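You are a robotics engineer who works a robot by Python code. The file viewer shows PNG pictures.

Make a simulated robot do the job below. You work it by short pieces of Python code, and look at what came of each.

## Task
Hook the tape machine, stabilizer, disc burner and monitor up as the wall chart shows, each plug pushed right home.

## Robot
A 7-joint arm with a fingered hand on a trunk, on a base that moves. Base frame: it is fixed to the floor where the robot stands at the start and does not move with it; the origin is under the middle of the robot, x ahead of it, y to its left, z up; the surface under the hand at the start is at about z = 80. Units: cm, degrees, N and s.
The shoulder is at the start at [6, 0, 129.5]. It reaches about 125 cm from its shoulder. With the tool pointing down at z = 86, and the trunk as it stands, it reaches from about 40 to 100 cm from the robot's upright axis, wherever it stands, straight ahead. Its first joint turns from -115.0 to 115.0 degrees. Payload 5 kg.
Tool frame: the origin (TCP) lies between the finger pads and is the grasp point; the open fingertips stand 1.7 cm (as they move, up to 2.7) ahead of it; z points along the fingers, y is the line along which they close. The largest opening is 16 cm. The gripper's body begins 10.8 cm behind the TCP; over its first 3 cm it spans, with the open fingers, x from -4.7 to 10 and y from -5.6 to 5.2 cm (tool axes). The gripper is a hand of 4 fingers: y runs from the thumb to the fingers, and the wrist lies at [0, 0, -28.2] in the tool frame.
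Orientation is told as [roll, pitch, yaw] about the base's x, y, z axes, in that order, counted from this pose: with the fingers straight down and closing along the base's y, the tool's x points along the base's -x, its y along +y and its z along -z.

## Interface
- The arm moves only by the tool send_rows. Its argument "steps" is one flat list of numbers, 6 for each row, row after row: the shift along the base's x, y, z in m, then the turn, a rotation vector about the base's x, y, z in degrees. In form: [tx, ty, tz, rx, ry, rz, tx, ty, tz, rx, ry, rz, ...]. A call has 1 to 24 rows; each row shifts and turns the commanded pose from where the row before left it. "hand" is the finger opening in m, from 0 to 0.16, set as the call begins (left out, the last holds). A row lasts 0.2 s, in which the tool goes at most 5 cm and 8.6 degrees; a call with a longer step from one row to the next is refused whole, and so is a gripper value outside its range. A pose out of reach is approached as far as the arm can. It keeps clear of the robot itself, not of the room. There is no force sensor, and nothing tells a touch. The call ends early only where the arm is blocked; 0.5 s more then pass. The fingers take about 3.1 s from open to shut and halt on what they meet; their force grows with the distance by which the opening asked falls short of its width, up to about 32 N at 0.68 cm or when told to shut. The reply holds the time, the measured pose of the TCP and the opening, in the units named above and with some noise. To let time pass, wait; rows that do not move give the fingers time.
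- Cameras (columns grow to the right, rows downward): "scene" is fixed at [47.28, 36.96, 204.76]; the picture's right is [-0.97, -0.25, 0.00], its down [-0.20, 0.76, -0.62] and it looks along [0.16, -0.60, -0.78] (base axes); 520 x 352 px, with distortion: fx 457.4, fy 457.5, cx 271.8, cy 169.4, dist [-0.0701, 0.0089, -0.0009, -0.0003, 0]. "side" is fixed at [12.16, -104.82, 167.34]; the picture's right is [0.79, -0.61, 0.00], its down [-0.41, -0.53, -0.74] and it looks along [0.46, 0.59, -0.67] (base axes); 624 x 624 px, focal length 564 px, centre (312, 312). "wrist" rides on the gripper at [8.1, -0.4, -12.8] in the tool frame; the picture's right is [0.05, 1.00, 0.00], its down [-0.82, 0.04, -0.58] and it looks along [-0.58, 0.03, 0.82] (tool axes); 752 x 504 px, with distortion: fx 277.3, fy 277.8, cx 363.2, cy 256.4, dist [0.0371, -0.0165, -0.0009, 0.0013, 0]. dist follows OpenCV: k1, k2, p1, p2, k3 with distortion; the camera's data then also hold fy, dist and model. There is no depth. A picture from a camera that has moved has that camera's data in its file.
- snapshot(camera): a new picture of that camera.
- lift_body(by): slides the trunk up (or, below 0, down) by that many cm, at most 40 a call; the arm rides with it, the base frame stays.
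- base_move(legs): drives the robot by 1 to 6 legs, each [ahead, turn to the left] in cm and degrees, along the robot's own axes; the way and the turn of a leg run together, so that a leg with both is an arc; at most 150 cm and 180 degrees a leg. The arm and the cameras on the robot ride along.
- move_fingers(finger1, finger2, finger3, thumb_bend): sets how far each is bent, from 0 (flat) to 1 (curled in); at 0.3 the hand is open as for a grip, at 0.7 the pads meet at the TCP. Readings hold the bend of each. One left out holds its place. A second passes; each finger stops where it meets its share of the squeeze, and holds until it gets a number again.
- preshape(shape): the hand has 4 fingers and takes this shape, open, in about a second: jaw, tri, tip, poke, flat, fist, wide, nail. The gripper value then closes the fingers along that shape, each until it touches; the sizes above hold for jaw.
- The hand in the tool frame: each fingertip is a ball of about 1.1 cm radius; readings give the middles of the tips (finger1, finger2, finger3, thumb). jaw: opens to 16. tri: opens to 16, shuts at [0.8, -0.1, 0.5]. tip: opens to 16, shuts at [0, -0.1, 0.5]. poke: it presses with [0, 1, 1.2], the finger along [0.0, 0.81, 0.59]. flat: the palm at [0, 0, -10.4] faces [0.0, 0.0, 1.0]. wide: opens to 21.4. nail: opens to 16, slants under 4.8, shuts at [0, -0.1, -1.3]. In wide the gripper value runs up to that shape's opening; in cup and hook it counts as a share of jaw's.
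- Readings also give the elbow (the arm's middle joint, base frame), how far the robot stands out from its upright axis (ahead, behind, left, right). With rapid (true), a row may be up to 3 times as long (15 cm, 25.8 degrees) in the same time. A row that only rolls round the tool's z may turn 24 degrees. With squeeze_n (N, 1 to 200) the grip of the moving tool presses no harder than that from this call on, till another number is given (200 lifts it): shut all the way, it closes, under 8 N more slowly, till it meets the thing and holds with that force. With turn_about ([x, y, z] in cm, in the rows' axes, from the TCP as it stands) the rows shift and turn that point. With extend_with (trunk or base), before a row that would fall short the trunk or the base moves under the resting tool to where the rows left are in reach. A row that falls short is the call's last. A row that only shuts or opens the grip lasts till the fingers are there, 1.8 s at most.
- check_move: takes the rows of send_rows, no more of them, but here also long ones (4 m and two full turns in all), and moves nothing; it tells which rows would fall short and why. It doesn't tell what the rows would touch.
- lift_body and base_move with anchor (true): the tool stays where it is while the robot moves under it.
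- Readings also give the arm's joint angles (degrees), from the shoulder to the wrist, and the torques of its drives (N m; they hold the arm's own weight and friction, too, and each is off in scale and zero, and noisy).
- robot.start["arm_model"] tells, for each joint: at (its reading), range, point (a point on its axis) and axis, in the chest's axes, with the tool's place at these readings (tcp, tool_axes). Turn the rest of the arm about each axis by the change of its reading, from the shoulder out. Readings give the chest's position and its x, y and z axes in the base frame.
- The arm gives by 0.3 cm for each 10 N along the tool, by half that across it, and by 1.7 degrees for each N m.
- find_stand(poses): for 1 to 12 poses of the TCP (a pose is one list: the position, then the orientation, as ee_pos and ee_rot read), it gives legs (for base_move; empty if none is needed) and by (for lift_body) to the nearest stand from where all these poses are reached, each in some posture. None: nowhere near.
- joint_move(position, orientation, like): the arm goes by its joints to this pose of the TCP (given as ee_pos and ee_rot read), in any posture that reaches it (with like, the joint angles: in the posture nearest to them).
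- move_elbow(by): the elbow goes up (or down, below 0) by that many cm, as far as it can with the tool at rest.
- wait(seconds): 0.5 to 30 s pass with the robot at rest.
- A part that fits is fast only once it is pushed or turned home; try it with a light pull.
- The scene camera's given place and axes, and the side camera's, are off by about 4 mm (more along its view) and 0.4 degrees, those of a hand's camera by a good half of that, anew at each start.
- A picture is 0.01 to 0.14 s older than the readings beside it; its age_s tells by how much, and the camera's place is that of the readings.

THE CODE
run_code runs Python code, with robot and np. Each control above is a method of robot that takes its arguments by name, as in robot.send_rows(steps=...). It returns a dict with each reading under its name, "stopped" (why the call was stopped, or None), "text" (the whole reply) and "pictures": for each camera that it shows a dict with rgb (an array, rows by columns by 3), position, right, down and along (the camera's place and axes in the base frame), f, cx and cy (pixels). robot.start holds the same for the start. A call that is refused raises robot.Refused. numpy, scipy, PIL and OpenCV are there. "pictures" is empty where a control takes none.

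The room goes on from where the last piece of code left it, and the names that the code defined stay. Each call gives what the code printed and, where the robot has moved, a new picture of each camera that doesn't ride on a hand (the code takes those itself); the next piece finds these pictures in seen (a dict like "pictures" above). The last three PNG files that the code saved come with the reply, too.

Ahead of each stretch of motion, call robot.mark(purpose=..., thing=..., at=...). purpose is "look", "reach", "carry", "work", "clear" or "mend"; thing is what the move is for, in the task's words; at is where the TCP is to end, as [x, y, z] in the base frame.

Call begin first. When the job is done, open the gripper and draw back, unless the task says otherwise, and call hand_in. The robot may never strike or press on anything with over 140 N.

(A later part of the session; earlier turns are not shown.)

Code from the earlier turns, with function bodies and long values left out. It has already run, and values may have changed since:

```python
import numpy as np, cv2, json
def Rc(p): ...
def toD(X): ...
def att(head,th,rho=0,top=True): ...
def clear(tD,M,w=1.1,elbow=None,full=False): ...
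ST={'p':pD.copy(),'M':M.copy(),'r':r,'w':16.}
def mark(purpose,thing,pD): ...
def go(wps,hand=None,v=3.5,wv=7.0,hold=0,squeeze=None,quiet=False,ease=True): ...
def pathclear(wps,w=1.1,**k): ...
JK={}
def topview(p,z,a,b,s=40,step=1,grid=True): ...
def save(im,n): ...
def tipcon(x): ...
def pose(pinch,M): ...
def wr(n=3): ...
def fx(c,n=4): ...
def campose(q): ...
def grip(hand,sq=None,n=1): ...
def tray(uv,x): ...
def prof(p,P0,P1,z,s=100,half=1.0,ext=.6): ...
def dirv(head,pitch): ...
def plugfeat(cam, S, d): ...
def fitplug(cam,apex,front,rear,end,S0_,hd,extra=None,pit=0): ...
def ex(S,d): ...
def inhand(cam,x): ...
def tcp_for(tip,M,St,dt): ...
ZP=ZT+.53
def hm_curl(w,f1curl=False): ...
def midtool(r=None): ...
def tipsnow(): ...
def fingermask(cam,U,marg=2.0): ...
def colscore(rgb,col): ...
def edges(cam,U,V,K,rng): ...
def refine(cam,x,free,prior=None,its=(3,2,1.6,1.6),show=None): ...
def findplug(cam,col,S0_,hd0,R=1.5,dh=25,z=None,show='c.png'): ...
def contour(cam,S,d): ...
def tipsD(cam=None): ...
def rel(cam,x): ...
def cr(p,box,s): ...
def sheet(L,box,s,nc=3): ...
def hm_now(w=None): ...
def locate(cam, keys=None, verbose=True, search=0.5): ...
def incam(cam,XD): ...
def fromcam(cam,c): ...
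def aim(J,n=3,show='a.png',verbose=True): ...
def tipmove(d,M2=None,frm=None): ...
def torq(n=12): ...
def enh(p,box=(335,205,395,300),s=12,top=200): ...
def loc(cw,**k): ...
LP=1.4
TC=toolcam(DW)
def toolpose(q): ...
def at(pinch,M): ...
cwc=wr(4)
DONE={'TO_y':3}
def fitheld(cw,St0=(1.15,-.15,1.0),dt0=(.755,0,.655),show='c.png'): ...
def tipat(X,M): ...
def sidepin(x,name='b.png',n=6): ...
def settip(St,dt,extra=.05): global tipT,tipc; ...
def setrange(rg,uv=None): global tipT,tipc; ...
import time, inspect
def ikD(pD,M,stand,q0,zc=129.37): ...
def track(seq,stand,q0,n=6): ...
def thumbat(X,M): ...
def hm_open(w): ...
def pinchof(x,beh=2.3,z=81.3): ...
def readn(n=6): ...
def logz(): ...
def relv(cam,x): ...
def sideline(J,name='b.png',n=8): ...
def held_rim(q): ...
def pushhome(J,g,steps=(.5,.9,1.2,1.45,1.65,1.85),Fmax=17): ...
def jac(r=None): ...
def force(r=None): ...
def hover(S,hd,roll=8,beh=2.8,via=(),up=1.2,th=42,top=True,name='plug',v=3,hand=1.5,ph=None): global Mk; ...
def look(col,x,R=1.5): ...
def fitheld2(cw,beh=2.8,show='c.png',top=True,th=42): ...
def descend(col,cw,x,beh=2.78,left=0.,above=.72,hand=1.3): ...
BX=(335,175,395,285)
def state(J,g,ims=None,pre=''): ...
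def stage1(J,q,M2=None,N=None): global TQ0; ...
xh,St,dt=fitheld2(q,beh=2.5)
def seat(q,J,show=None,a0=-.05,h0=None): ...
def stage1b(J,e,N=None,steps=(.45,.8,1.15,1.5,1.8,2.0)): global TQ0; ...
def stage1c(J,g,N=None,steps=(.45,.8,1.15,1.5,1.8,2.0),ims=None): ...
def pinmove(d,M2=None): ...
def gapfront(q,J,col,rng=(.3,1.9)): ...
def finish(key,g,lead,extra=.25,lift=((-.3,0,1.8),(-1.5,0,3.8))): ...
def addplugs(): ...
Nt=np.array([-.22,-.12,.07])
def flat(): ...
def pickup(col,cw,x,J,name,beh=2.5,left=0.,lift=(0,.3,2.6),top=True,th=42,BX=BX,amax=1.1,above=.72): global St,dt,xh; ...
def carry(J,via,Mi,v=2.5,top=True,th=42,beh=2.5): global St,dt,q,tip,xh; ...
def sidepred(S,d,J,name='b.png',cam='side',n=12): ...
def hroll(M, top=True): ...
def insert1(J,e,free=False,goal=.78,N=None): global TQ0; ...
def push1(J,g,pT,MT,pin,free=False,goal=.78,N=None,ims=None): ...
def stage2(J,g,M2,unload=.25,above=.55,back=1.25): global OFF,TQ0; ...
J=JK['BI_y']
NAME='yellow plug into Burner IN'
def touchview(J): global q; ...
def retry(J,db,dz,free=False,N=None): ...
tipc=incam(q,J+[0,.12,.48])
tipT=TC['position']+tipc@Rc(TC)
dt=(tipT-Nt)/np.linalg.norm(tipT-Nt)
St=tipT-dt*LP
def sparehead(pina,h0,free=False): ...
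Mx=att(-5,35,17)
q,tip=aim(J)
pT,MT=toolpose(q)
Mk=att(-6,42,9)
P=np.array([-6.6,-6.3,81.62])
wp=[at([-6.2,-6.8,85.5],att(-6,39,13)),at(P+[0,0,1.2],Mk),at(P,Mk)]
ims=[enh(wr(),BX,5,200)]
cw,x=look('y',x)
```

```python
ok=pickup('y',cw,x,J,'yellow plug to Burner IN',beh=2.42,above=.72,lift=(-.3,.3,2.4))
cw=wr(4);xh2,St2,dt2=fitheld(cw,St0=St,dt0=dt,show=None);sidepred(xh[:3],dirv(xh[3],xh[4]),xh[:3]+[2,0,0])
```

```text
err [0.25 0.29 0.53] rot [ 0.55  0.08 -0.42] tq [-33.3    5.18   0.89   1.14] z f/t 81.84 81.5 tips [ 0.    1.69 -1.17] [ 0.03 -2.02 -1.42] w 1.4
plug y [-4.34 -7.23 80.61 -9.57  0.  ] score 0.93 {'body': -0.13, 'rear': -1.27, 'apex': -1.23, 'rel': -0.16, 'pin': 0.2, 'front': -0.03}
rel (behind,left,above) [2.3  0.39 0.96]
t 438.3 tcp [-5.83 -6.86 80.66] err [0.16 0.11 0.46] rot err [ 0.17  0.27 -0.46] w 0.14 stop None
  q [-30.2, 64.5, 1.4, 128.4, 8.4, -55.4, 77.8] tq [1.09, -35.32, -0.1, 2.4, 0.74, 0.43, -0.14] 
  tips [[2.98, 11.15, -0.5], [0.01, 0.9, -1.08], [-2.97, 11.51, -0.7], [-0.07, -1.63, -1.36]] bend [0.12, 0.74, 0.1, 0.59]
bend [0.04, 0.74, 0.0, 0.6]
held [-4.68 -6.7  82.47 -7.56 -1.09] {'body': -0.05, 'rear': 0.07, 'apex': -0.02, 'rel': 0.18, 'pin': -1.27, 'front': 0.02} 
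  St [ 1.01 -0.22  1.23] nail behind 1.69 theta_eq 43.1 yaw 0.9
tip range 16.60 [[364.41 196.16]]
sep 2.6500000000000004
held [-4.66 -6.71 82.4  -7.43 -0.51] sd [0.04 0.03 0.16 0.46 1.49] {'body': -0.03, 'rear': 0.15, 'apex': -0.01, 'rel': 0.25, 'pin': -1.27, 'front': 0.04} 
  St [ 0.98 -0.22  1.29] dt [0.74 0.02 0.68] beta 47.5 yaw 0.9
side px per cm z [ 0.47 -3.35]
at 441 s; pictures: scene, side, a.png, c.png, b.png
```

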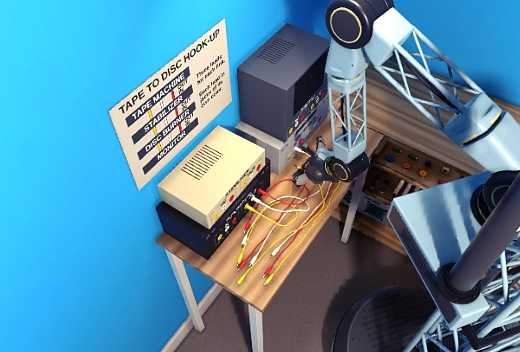

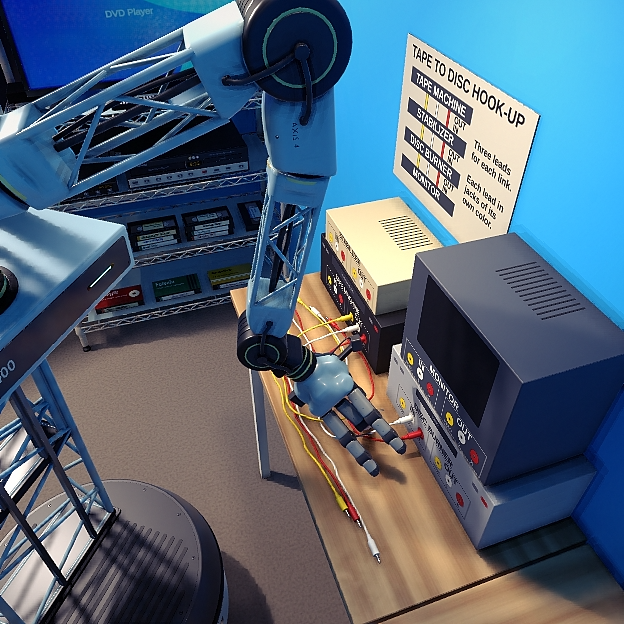

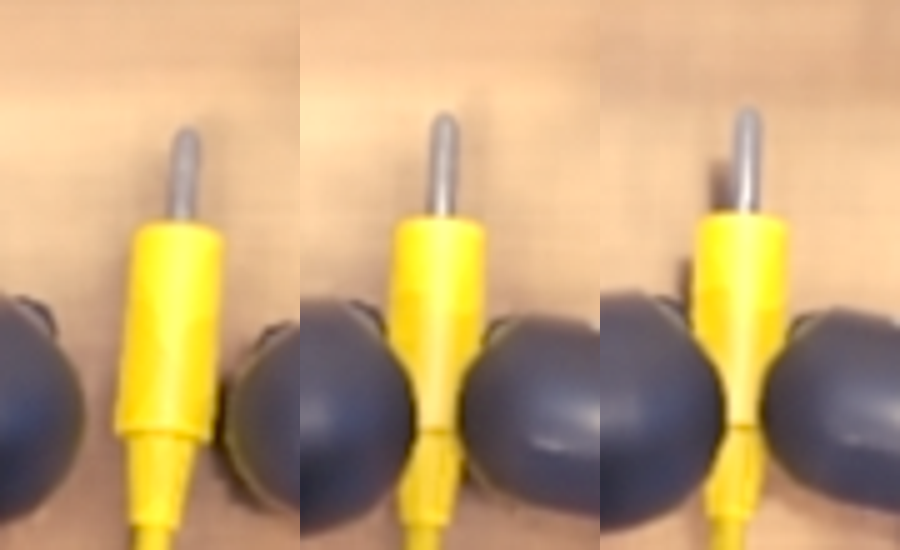

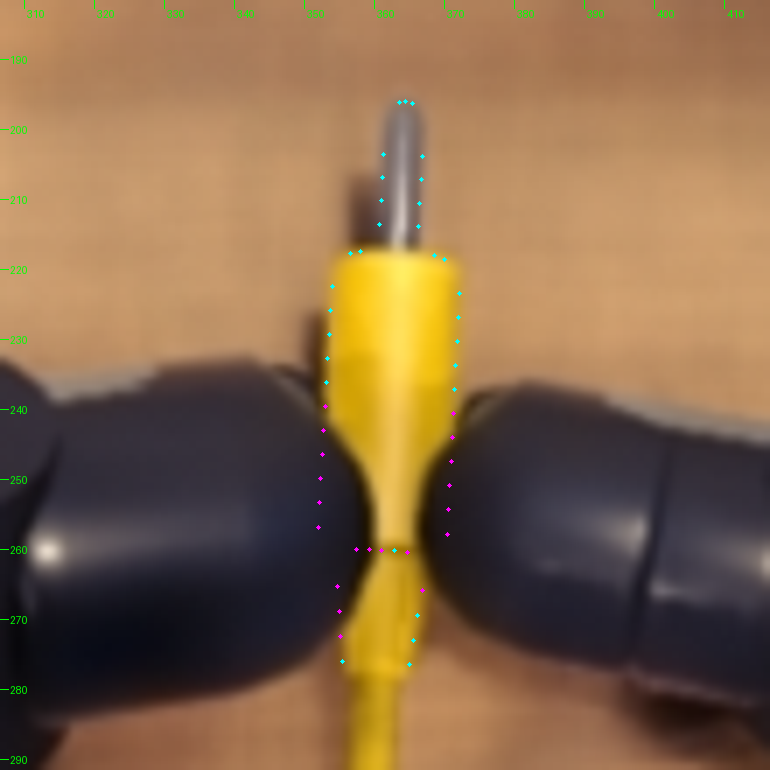

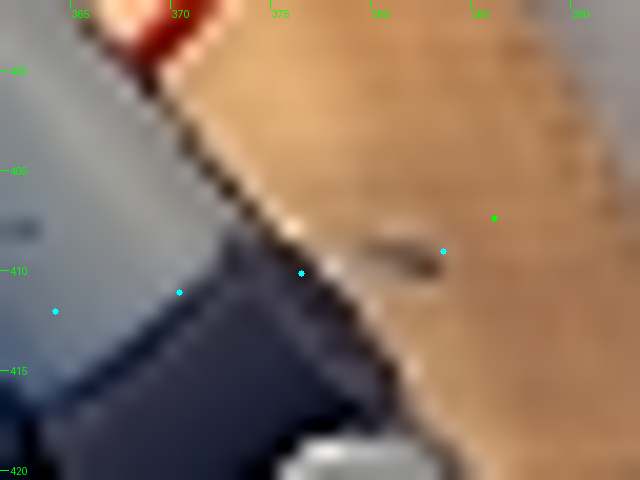

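```python
Nt=np.array([-.13,-.12,-.05])
setrange(16.42);dt=np.array([np.cos(np.radians(41.5)),.016,np.sin(np.radians(41.5))]);St=tipT-dt*LP
OFF=np.array([.0,.08,.15])
carry(J,[at([-6.8,-6.8,86.3],att(-8,42,9))],att(-5,42,9),v=1.5)
```

```text
(2, [('f2/BI_w', 0.9), ('f1/burn', 1.9), ('thumb/burn', 2.9), ('f2/burn', 3.1), ('f2/BI_r', 3.1), ('thumb/BI_w', 3.7)])
err [ 0.28 -0.04  0.15] rot [-0.06  0.17 -0.45] tq [-40.44  -0.98   0.03  -1.44] z f/t 85.71 85.52 tips [ 0.08  1.05 -0.95] [ 0.01 -1.6  -1.32] w 12.84
locate ['BI_y', 'BI_r', 'BO_y', 'BO_w', 'BO_r'] shift [-0.    0.08 -0.01] rot [0.01 0.   0.1 ] rms px 0.05
to hole [0.34 0.19 0.06]
side px per cm z [ 0.58 -3.44]
at 443 s; pictures: scene, side, a.png, b.png
```

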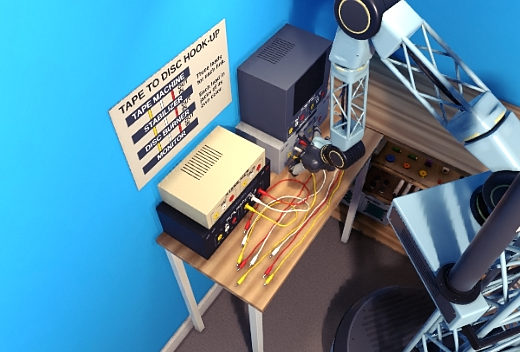

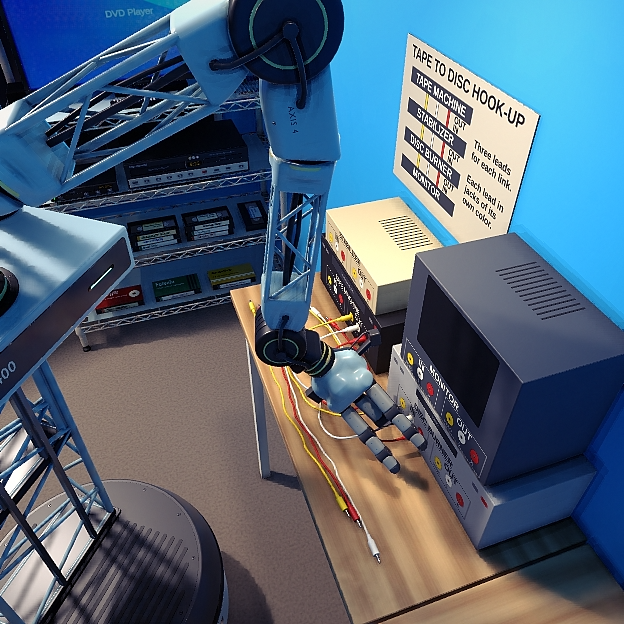

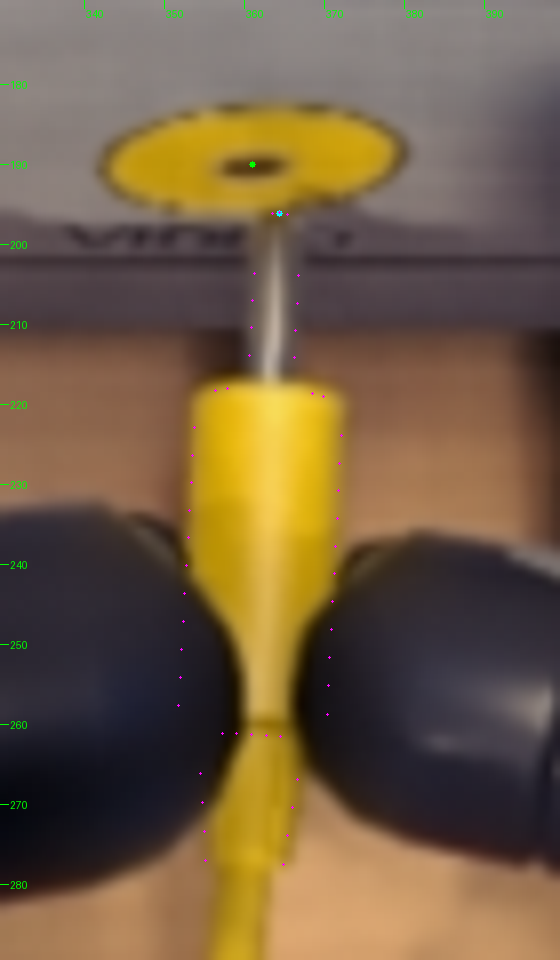

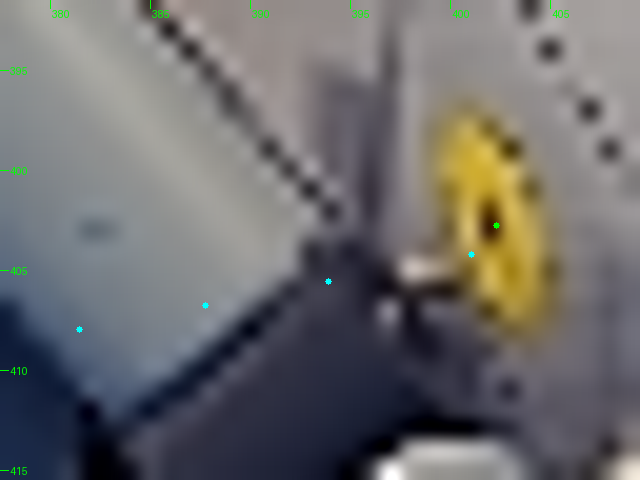

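```python
setrange(16.62,(364.1,195.9));dt=(tipT-[-.18,-.2,.0]);dt/=np.linalg.norm(dt);St=tipT-dt*LP;Nt=np.array([-.18,-.16,0.])
e=J-fromcam(q,tipc);print(e)
def nudge(J,e,M2=None,d=.25):
    global q
    M=ST['M'] if M2 is None else M2
    go([(ST['p']+ST['M']@tipT-M@tipT+e+[-d,0,0],M)],v=.25,wv=2,quiet=True)
    q,tip=aim(J,verbose=False);pT,MT=toolpose(q);sidepred(pT+MT@St,MT@dt,J);return J-tip
e=nudge(J,e*[1,.8,1],att(-3.5,42.5,9))
```

```text
[0.26 0.22 0.25]
tip [-0.63 -8.33 84.67] to hole [0.32 0.11 0.01]
side px per cm z [ 0.58 -3.44]
at 443 s; pictures: scene, side, a.png, b.png
```

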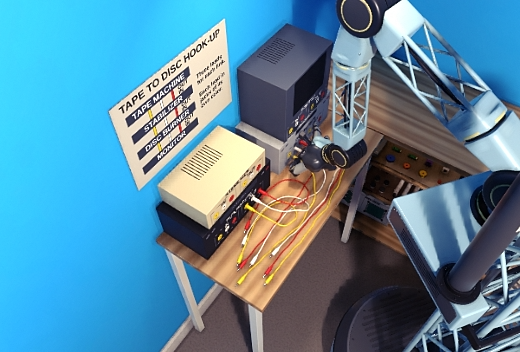

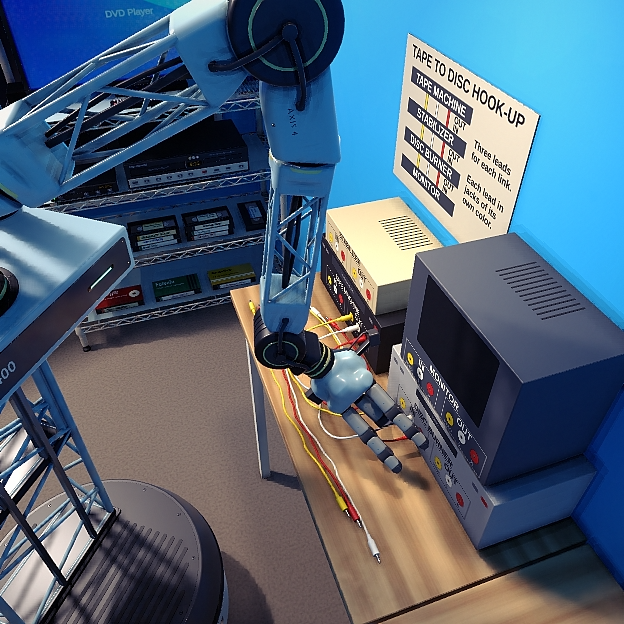

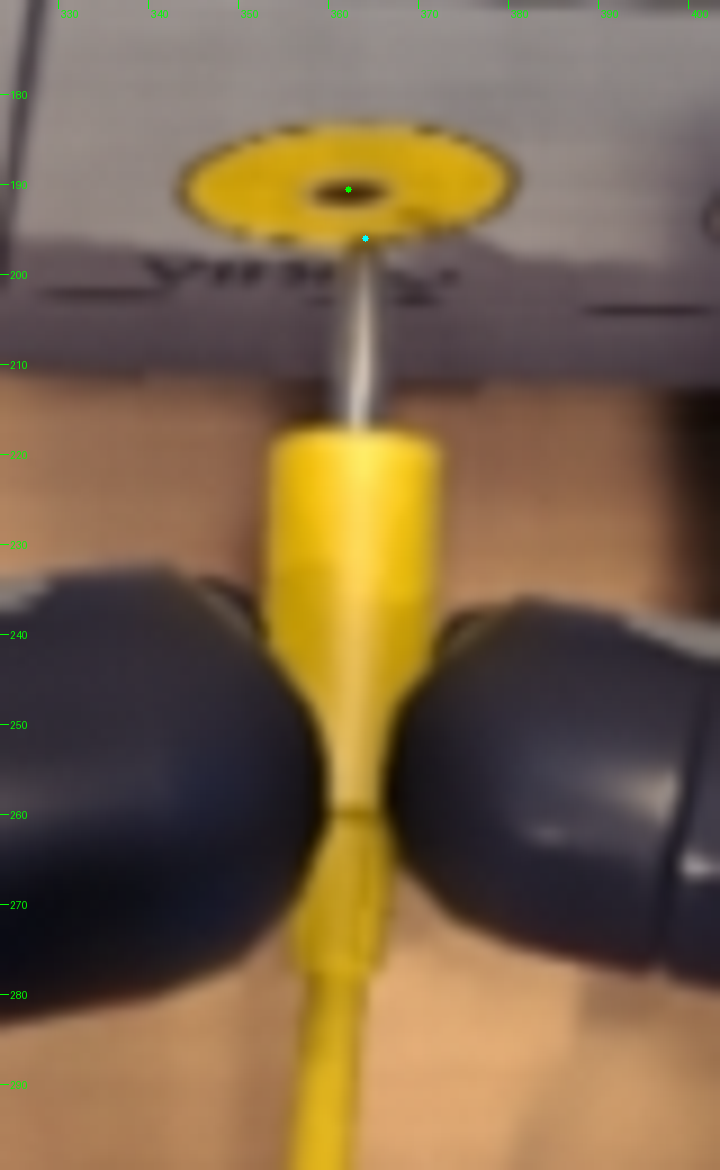

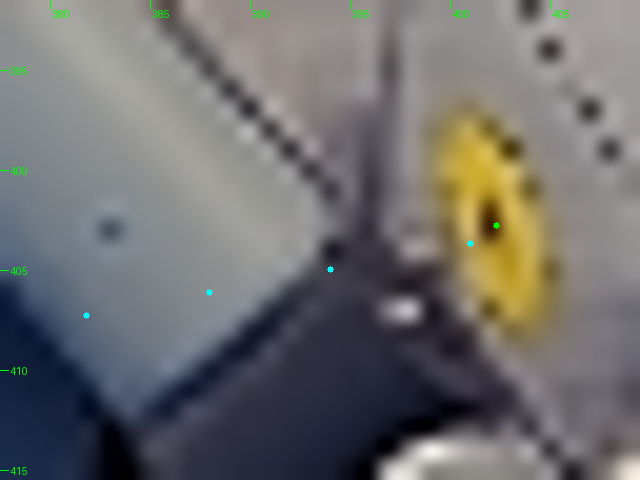

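```python
g,ok=insert1(J,[.3,.03,.02]);print(g,ok)
if ok:
    res=stage2(J,g,att(-3,43,11));print(res)
    if res[1]: print(finish('BI_y',res[0],6));addplugs()
```

```text
start [5.8 1.2 2.3] pinch [-3.59  0.6   1.1 ] sep 2.65  seat gap 1.30  side 0.21  head -4.6 {'front': 0.13, 'rear': 0.07}
[ 0.06 -0.3  -0.14] [4.1 2.3 1.5] pinch [-3.45  0.41  1.09] sep 2.65  seat gap 1.15  side 0.08  head -2.4 {'front': 0.07, 'rear': 0.03}
    behind 2.30
[ 0.3  -0.11 -0.13] [3.5 3.5 3. ] pinch [-3.3   0.21  0.85] sep 2.65  seat gap 1.08  side 0.01  head 0.3 {'front': -0.17, 'rear': -0.07}
    behind 2.22
[0.3  0.09 0.11] [11.8  8.9  7. ] pinch [-3.22  0.25  1.  ] sep 2.65  seat gap 0.98  side 0.03  head 1.3 {'front': -0.09, 'rear': -0.08}
    behind 2.24
[0.3  0.05 0.  ] [9.  5.5 3.5] pinch [-2.74  0.32  1.12] sep 2.71  seat gap 0.67  side 0.01  head -0.1 {'front': 0.0, 'rear': 0.04}
    behind 2.07
0.6688245766822407 True
OFF [0.14 0.01 0.11]
seat gap 0.66  side 0.04  head -2.4 {'front': 0.6, 'rear': 0.03}
pinch err [ 0.12  0.16 -0.08]
[0.0, 0.74, 0.01, 0.85]
0.80 [13.2  8.5  9.5] pinch [-4.02  0.38  0.56] sep 2.40  seat gap 0.29  side 0.03  head -1.9 {'front': 0.3, 'rear': 0.08}
1.33 [14.7 16.5 14.9] pinch [-3.74  0.35  0.53] sep 2.40  seat gap 0.04  side 0.02  head -1.6 {'front': 0.11, 'rear': 0.01}
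(np.float64(0.03896131640701844), np.True_, np.float64(15.7))
last [19.2 19.4 16.1] pinch [-3.74  0.36  0.54] sep 2.40  seat gap 0.03  side 0.01  head -1.7 {'front': 0.1, 'rear': 0.01}
pull [3.8 2.  1.9] pinch [-3.77  0.35  0.61] sep 2.40  seat gap 0.01  side 0.01  head -1.3 {'front': -0.02, 'rear': -0.04}
t 459.4 tcp [-3.1  -8.25 84.54] err [0.22 0.06 0.29] rot err [ 0.12  0.14 -0.26] w 1.64 stop None
  q [-29.9, 60.0, -0.3, 128.3, 5.4, -52.1, 75.6] tq [-0.43, -41.41, 1.02, -0.33, 0.19, -1.44, -0.12] 
  tips [[3.03, 12.47, -1.55], [0.01, 1.93, -1.17], [-2.93, 12.46, -1.52], [0.05, -2.05, -1.39]] bend [0.01, 0.71, 0.01, 0.57]
seat gap -0.00  side 0.01  head -1.2 {'front': -0.28, 'rear': -0.08}
True
at 461 s; pictures: scene, side, c.png, b.png, a.png
```

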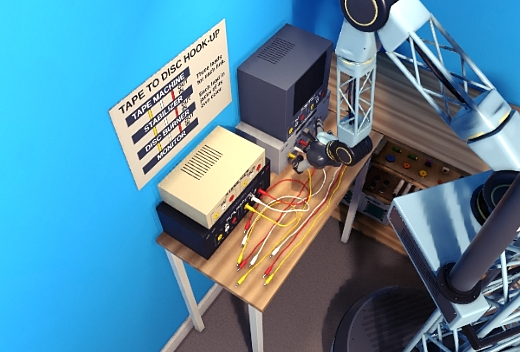

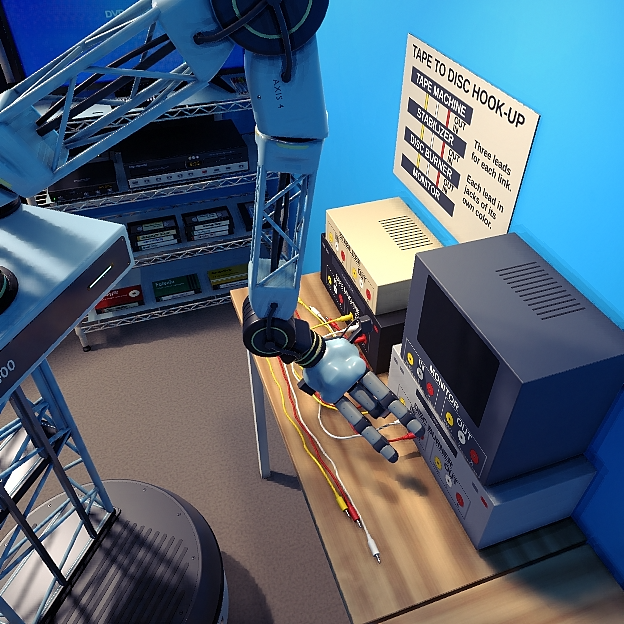

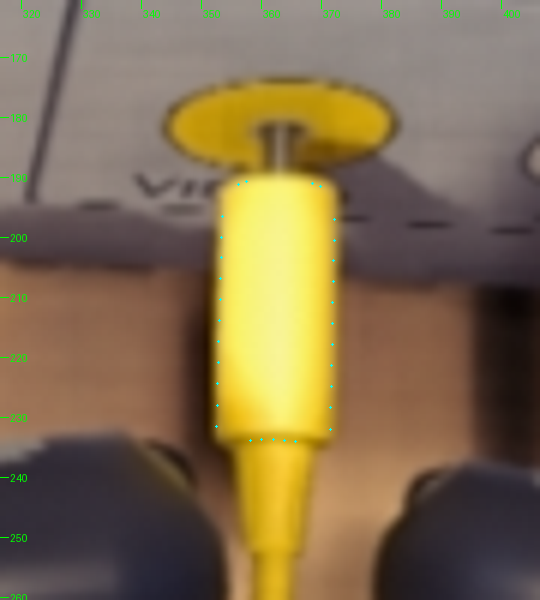

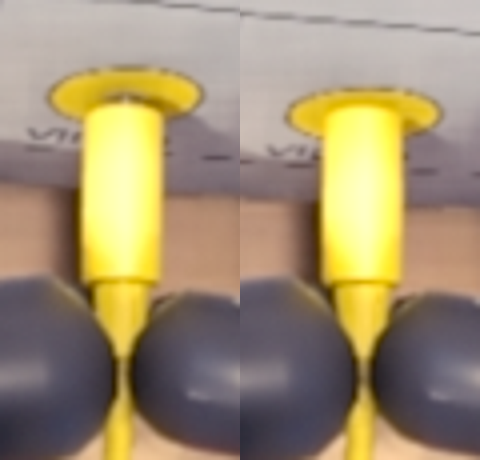

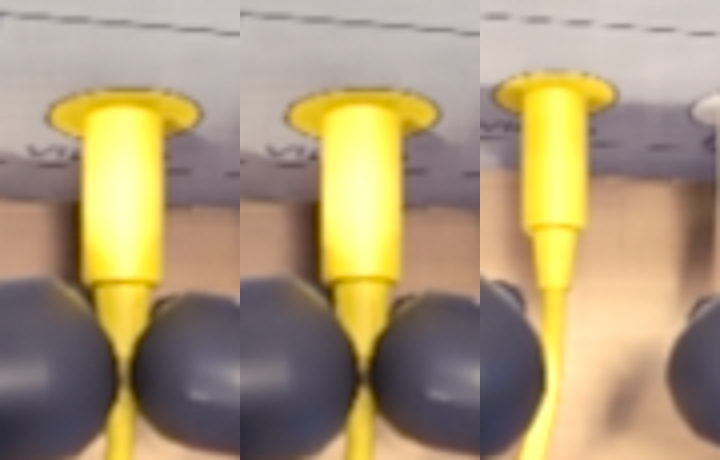

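```python
exec(inspect.getsource(finish).replace("q,pT,MT,pin,F,g3=state(J,g,ims,'pull')","q,pT,MT,pin,F,g3=state(J,g,ims,'pull')\n    if F[1:].mean()>-1: go([(ST['p']+[-.18,0,0],M)],v=.3,quiet=True);q,pT,MT,pin,F,g3=state(J,g,None,'pull')") if False else '''
def finish(key,g,lead,extra=.25,lift=((-.3,0,1.8),(-1.5,0,3.8))):
    J=JK[key];M=ST['M'];ims=[]
    for i in range(3):
        go([(ST['p']+[extra,0,0],M)],v=.25,quiet=True);q,pT,MT,pin,F,g2=state(J,g,ims,'last');Fm=F[1:].mean()
        done=g-g2<.025;g=g2
        if done or Fm>26: break
    if g>.12: save(np.hstack(ims),'a.png');print('NOT HOME');return False
    go([(ST['p']+[-(Fm*.032+.5),0,0],M)],v=.4,quiet=True);q,pT,MT,pin,F,g3=state(J,g,ims,'pull')
    if g3>g+.05: save(np.hstack(ims),'a.png');print('CAME OUT');return False
    p0=ST['p'].copy();mark('clear',NAME.replace('into','in'),p0+lift[-1]);ST['r']=robot.send_rows(steps=[0.]*6,hand=.015,squeeze_n=200);ST['w']=1.5
    go([(p0+l,M) for l in lift],v=1.3,quiet=True)
    q=loc(wr(4),verbose=False);g=seat(q,J);ims.append(enh(q,(335,165,395,280),4,220));save(np.hstack(ims),'a.png')
    DONE[key]=lead;addplugs();return True
''')
cs=fx('side',6);save(topview(cs,80.4,(-24,2),(-40,10),s=20,step=2),'a.png')
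OFF=np.array([.0,-.05,.22])
via=[at([-11,-18,90.5],att(-45,42,7))]
x=hover((-15.55,-31.3),-88,roll=4,via=via,name='white plug',ph=-88,beh=2.45)
if x is not None:
    cw,x=look('w',x);save(cw['rgb'],'b.png')
```

```text
(16, [('thumb/table', 0.8), ('f2/table', 1.0), ('thumb/BI_y', 3.2), ('f3/table', 3.5), ('f2/BI_w', 3.9), ('f1/mon', 3.9)])
err [0.1  0.12 0.18] rot [-0.01 -0.21 -0.  ] tq [-44.23  -0.89   0.14  -1.35] z f/t 82.51 82.48 tips [-0.02  1.82 -1.15] [ 0.05 -2.05 -1.39] w 1.58
plug w [-15.5  -31.01  80.61 -91.36   0.  ] score 0.46 {'body': 0.23, 'rear': -0.56, 'apex': -0.64, 'rel': 0.3, 'pin': -0.08, 'front': 0.08}
rel (behind,left,above) [ 2.44 -0.12  1.84]
at 465 s; pictures: scene, side, a.png, c.png, b.png
```

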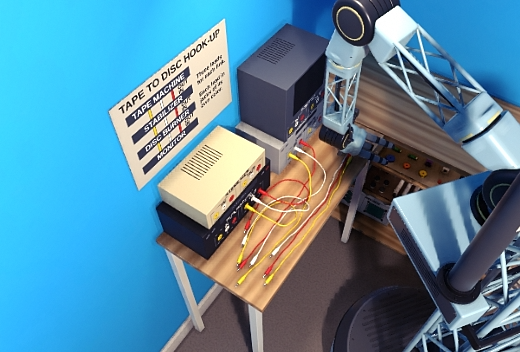

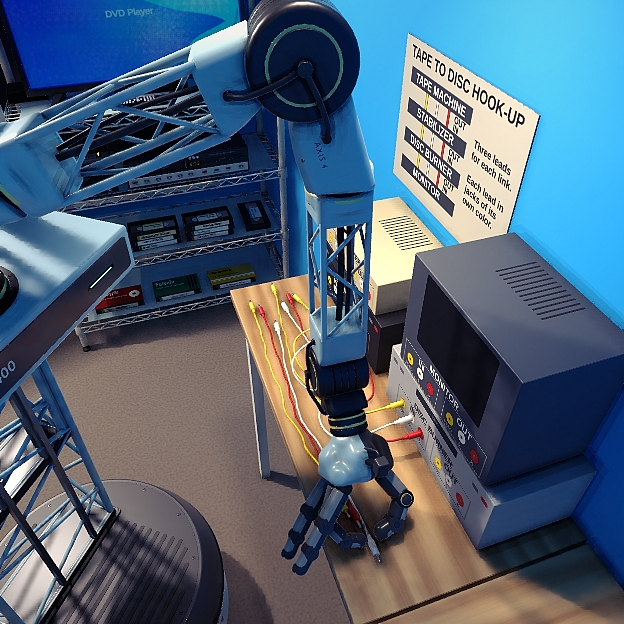

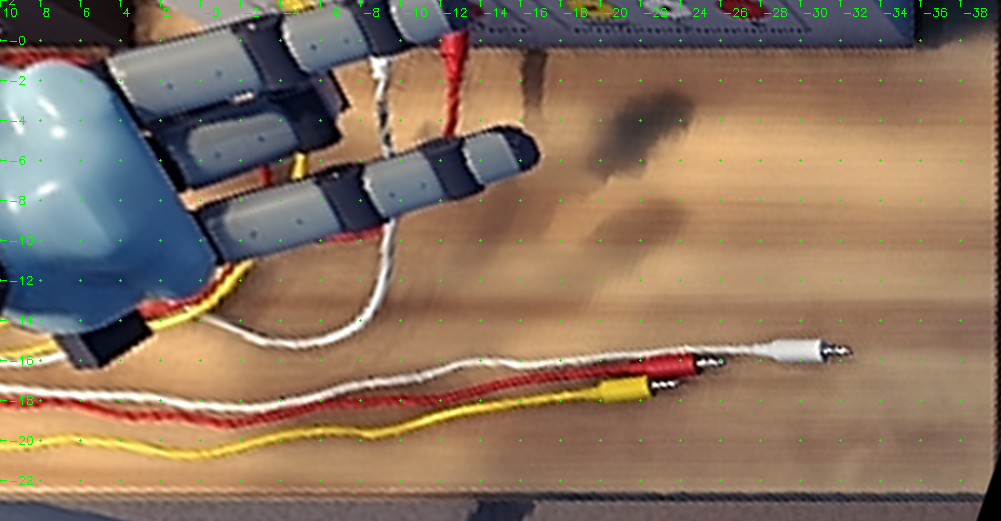

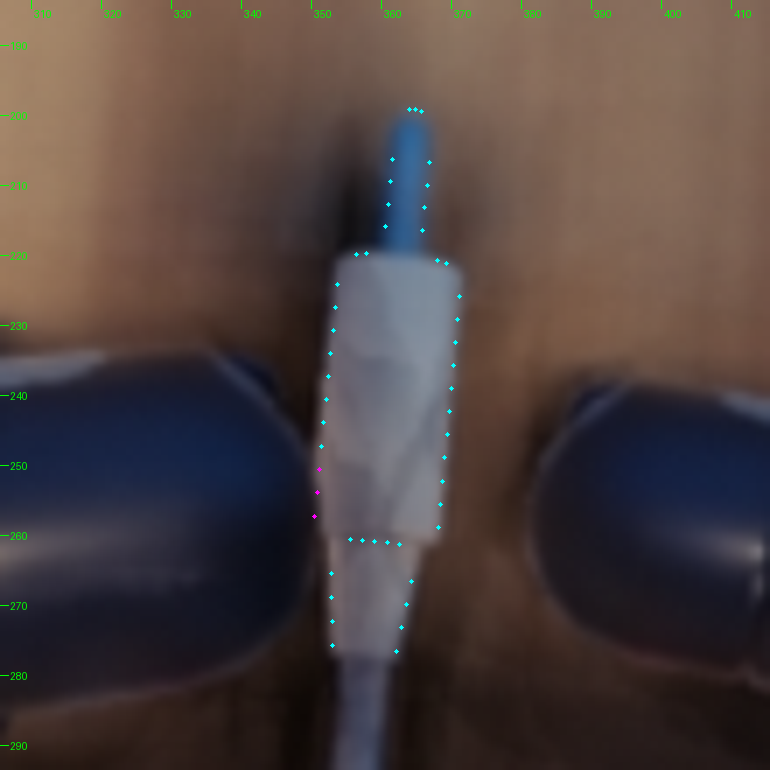

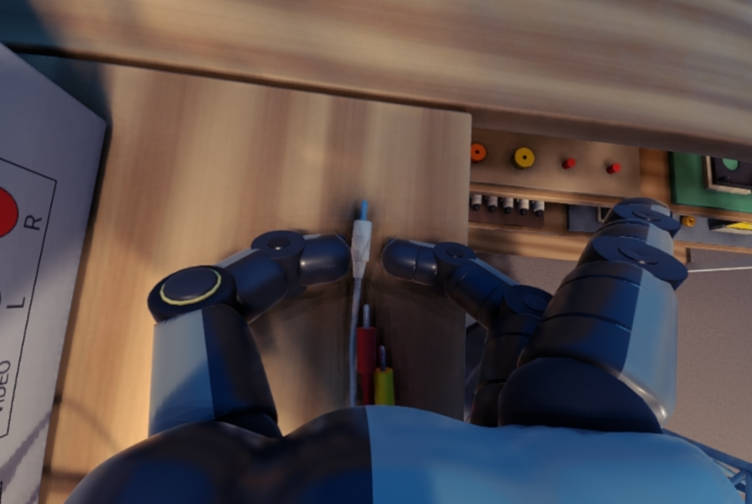

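```python
def pickup(col,cw,x,J,name,beh=2.42,left=0.,lift=(0,.3,2.6),top=True,th=42,BX=BX,amax=1.1,above=.72):
    global xh,St,dt,cwc
    cw,x=descend(col,cw,x,beh=beh,left=left,above=above);ims=[enh(cw,BX,5,200)]
    b_,l_,a_=relv(cw,x);M=ST['M']
    if not(abs(b_-beh)<.25 and abs(l_)<.4 and a_<amax): save(np.hstack(ims),'d.png');print('CHECK');return False
    ST['r']=robot.send_rows(steps=[0.]*6,hand=0.,squeeze_n=12);ST['w']=0;logz();cwc=wr(4);ims.append(enh(cwc,BX,5,200))
    qq=loc(cwc,verbose=False);xc,_,_=refine(qq,[*x[:3],hroll(M,top)[0]-2,0],[0,1,3],its=(6,4,2,1.6));print('desk range %.2f'%np.linalg.norm(xc[:3]+dirv(xc[3],0)*LP-toD(qq['position'])))
    mark('carry',name,J+[-3,0,0])
    p0=ST['p'].copy();go([(p0+[0,0,1.1],M)],v=.8,quiet=True)
    go([(p0+lift,M)],v=.7,squeeze=26,hold=1,quiet=True);flat()
    cw=wr(4);ims.append(enh(cw,BX,5,200));save(np.hstack(ims),'d.png')
    xh,St,dt=fitheld2(cw,beh=beh+.1,top=top,th=th);settip(St,dt,0);t=ST['r']['fingertips'];sep=t[1][1]-t[3][1];print('sep',sep)
    return sep>2.45 and abs(dt[1])<.12 and abs(np.linalg.norm(tipc)-16.6)<.35 if top else True
J=JK['BO_w'];NAME='white plug into Burner OUT'
ok=pickup('w',cw,x,J,'white plug to Burner OUT',above=.66,lift=(.5,0,2.6))
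if ok:
    OFF=np.array([.1,0,.15])
    carry(J,[at([-12.5,-28,86.3],att(-60,42,3)),at([-8,-25.8,86.8],att(-15,42,-2))],att(1,42.5,-3))
```

```text
err [0.16 0.08 0.16] rot [ 0.01 -0.35 -0.17] tq [-40.    -0.62   0.23  -0.34] z f/t 81.39 81.32 tips [ 0.04  1.62 -1.23] [-0.03 -1.86 -1.49] w 1.43
plug w [-15.42 -30.97  80.61 -91.38   0.  ] score 0.46 {'body': 0.3, 'rear': -0.45, 'apex': -0.62, 'rel': 0.29, 'pin': -0.06, 'front': 0.24}
rel (behind,left,above) [2.37 0.04 0.82]
err [0.16 0.12 0.14] rot [ 0.11 -0.42 -0.2 ] tq [-41.    -0.77   0.38  -0.51] z f/t 81.28 81.36 tips [-0.01  1.22 -1.18] [-0.02 -1.45 -1.53] w 0.42
locate: too few []
desk range 16.10
bend [0.02, 0.74, 0.04, 0.86]
held [-15.   -31.23  82.62 -89.02  -1.3 ] {'body': 0.51, 'apex': -0.02, 'rel': 0.28, 'pin': 0.2, 'front': 0.07} 
  St [ 1.12 -0.08  1.2 ] nail behind 1.77 theta_eq 43.2 yaw 0.8
tip range 16.55 [[366.87 194.71]]
sep 2.5700000000000003
(16, [('f3/table', 1.9), ('f1/burn', 2.4), ('thumb/table', 2.7), ('f2/table', 2.8), ('thumb/burn', 3.3), ('f2/burn', 3.3)])
err [ 0.19 -0.12  0.19] rot [-0.05  0.03 -0.19] tq [-44.02  -3.84   0.24  -1.44] z f/t 85.62 85.98 tips [-0.01  1.05 -1.11] [ 0.03 -1.52 -1.38] w 13.01
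locate ['BI_y', 'BI_r', 'BO_y', 'BO_r'] shift [-0.08 -0.01  0.14] rot [0.01 0.01 0.03] rms px 0.02
to hole [ 0.69  0.2  -0.11]
side px per cm z [ 0.99 -3.34]
at 474 s; pictures: scene, side, c.png, a.png, b.png
```

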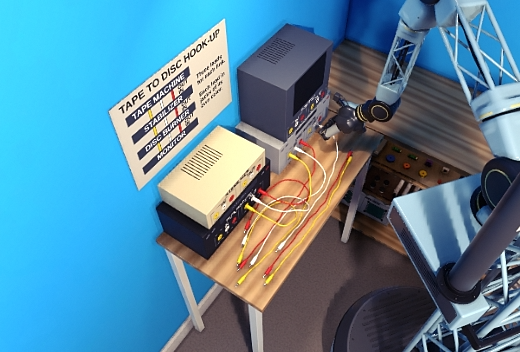

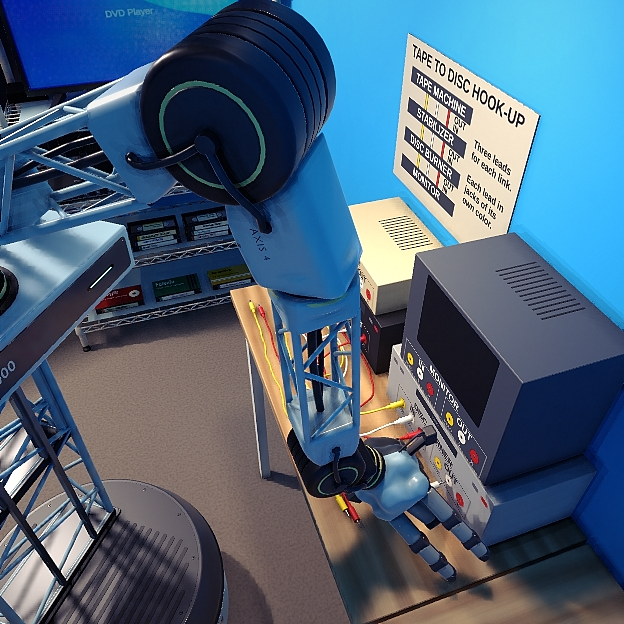

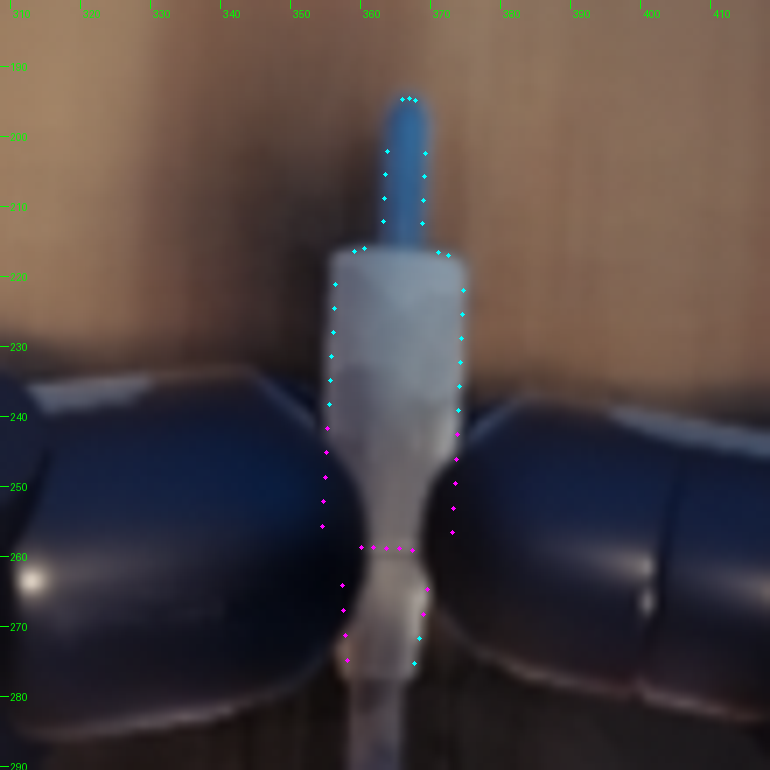

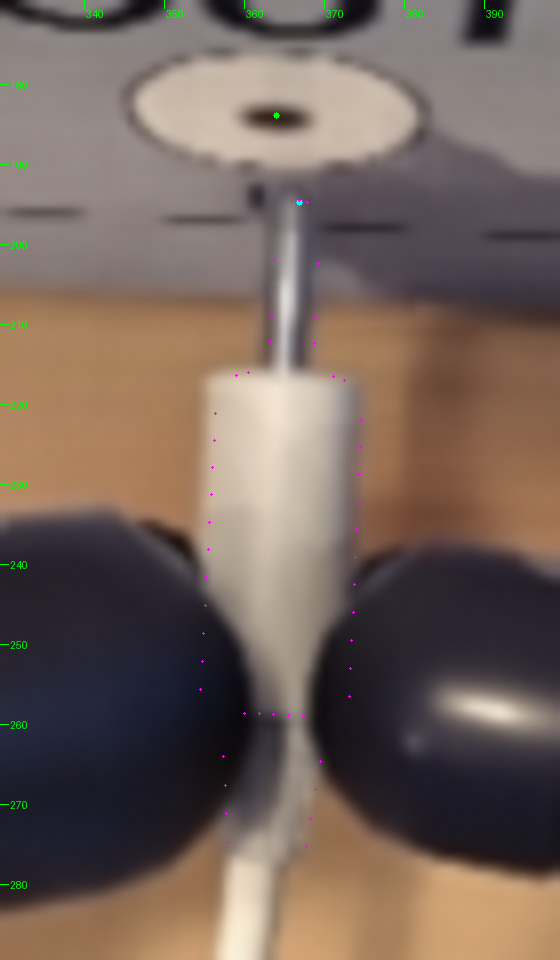

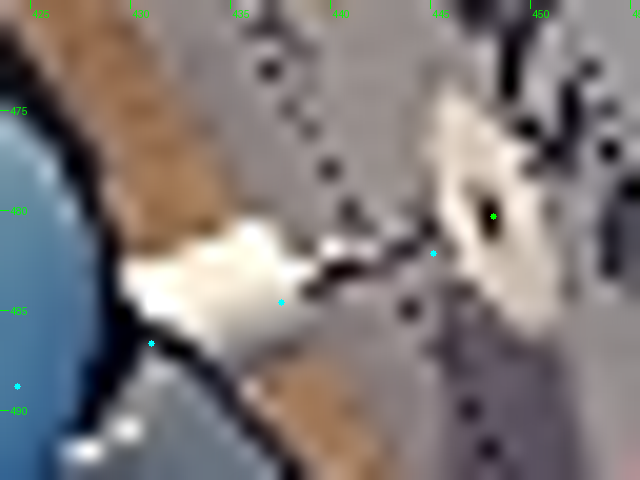

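```python
def setline(rg,uv=None,theq=None,top=True):
    global St,dt,Nt
    setrange(rg,uv)
    if theq is not None: t=np.radians(theq);dt=np.array([np.cos(t)*(1 if top else -1),dt[1],np.sin(t)]);dt/=np.linalg.norm(dt)
    St=tipT-dt*LP;Nt=tipT+dt*((np.array([0,0,-.3])-tipT)@dt);print('Nt',Nt)
setline(16.2,(366.4,194.0),42.5)
e=J-fromcam(q,tipc);print(e)
e=nudge(J,e,d=.3)
```

```text
Nt [-0.02 -0.14 -0.27]
[ 0.77  0.18 -0.45]
tip [ -0.68 -25.44  84.56] to hole [0.34 0.02 0.11]
side px per cm z [ 0.99 -3.34]
at 476 s; pictures: scene, side, a.png, b.png
```

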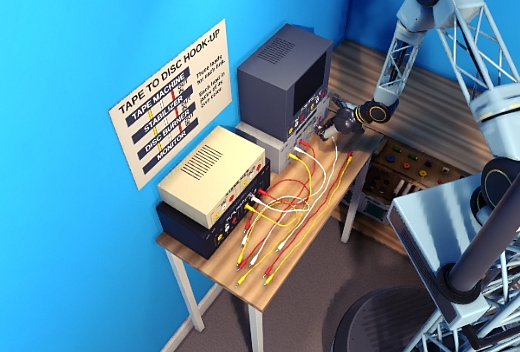

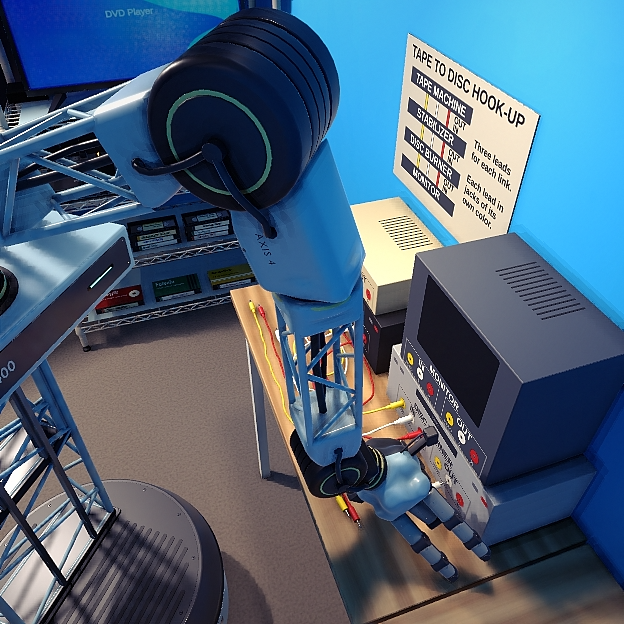

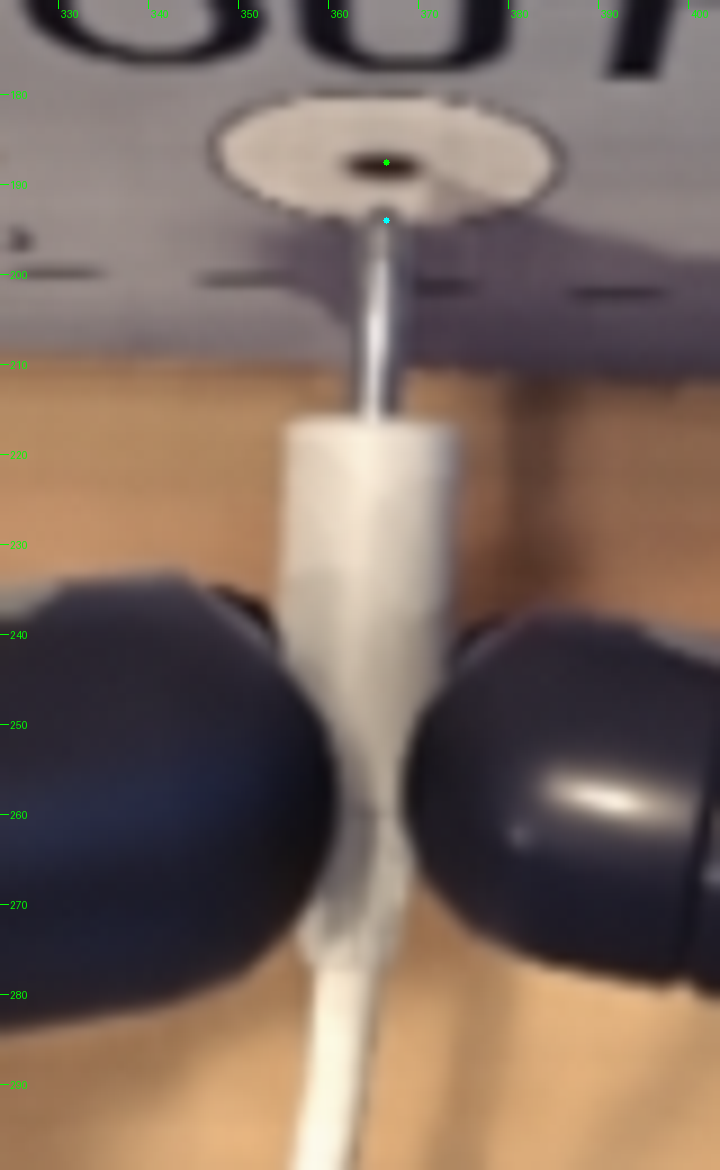

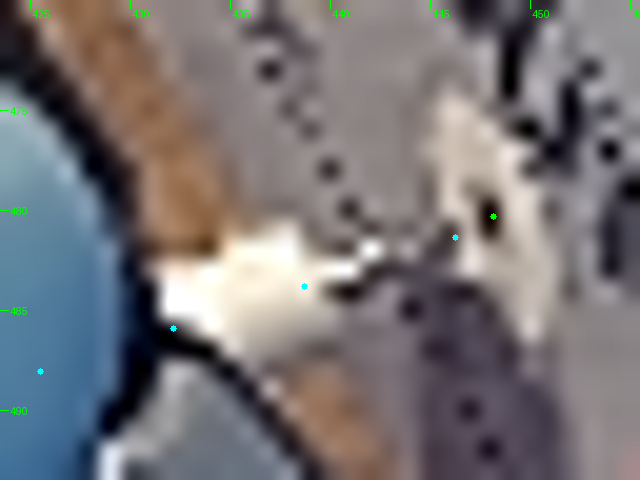

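```python
def plugin(key,lead,e,M2,free=False):
    J=JK[key];g,ok=insert1(J,e,free=free);print(g,ok)
    if ok:
        res=stage2(J,g,M2);print(res)
        if res[1]: print(finish(key,res[0],lead))
plugin('BO_w',7,[.28,-.03,.1],att(-2,43,0),free=True)
```

```text
start [7.3 4.6 3.6] pinch [-3.61  0.04  0.79] sep 2.61  seat gap 1.21  side 0.03  head -0.9 {'front': 0.37, 'rear': 0.06}
[0.3 0.  0. ] [7.1 5.3 3.7] pinch [-3.32  0.07  0.85] sep 2.64  seat gap 1.10  side 0.05  head -0.6 {'front': 0.09, 'rear': 0.05}
    behind 2.22
[ 0.3   0.   -0.07] [7.1 5.7 4.4] pinch [-3.02  0.06  0.76] sep 2.60  seat gap 0.78  side 0.12  head 1.8 {'front': -1.39, 'rear': -0.08}
    behind 2.24
[0.3 0.  0. ] [5. 5. 4.] pinch [-2.76  0.07  0.78] sep 2.60  seat gap 0.41  side 0.13  head 1.5 {'front': 0.26, 'rear': 0.07}
    behind 2.35
0.40794923677905237 True
OFF [ 0.16 -0.11  0.16]
seat gap 0.63  side 0.08  head -3.6 {'front': 1.27, 'rear': 0.62}
pinch err [ 0.01  0.02 -0.11]
[0.0, 0.74, 0.01, 0.85]
0.80 [ 9.3 12.   7.7] pinch [-3.74  0.15  0.58] sep 2.55  seat gap 0.71  side 0.03  head -2.2 {'front': 0.2, 'rear': 0.04}
1.60 [14.6 18.9 13. ] pinch [-3.46  0.12  0.55] sep 2.55  seat gap 0.71  side 0.02  head -1.1 {'front': 0.64, 'rear': 0.07}
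(np.float64(0.7087733900664598), np.False_, np.float64(15.95))
at 489 s; pictures: scene, side, a.png, c.png, b.png
```

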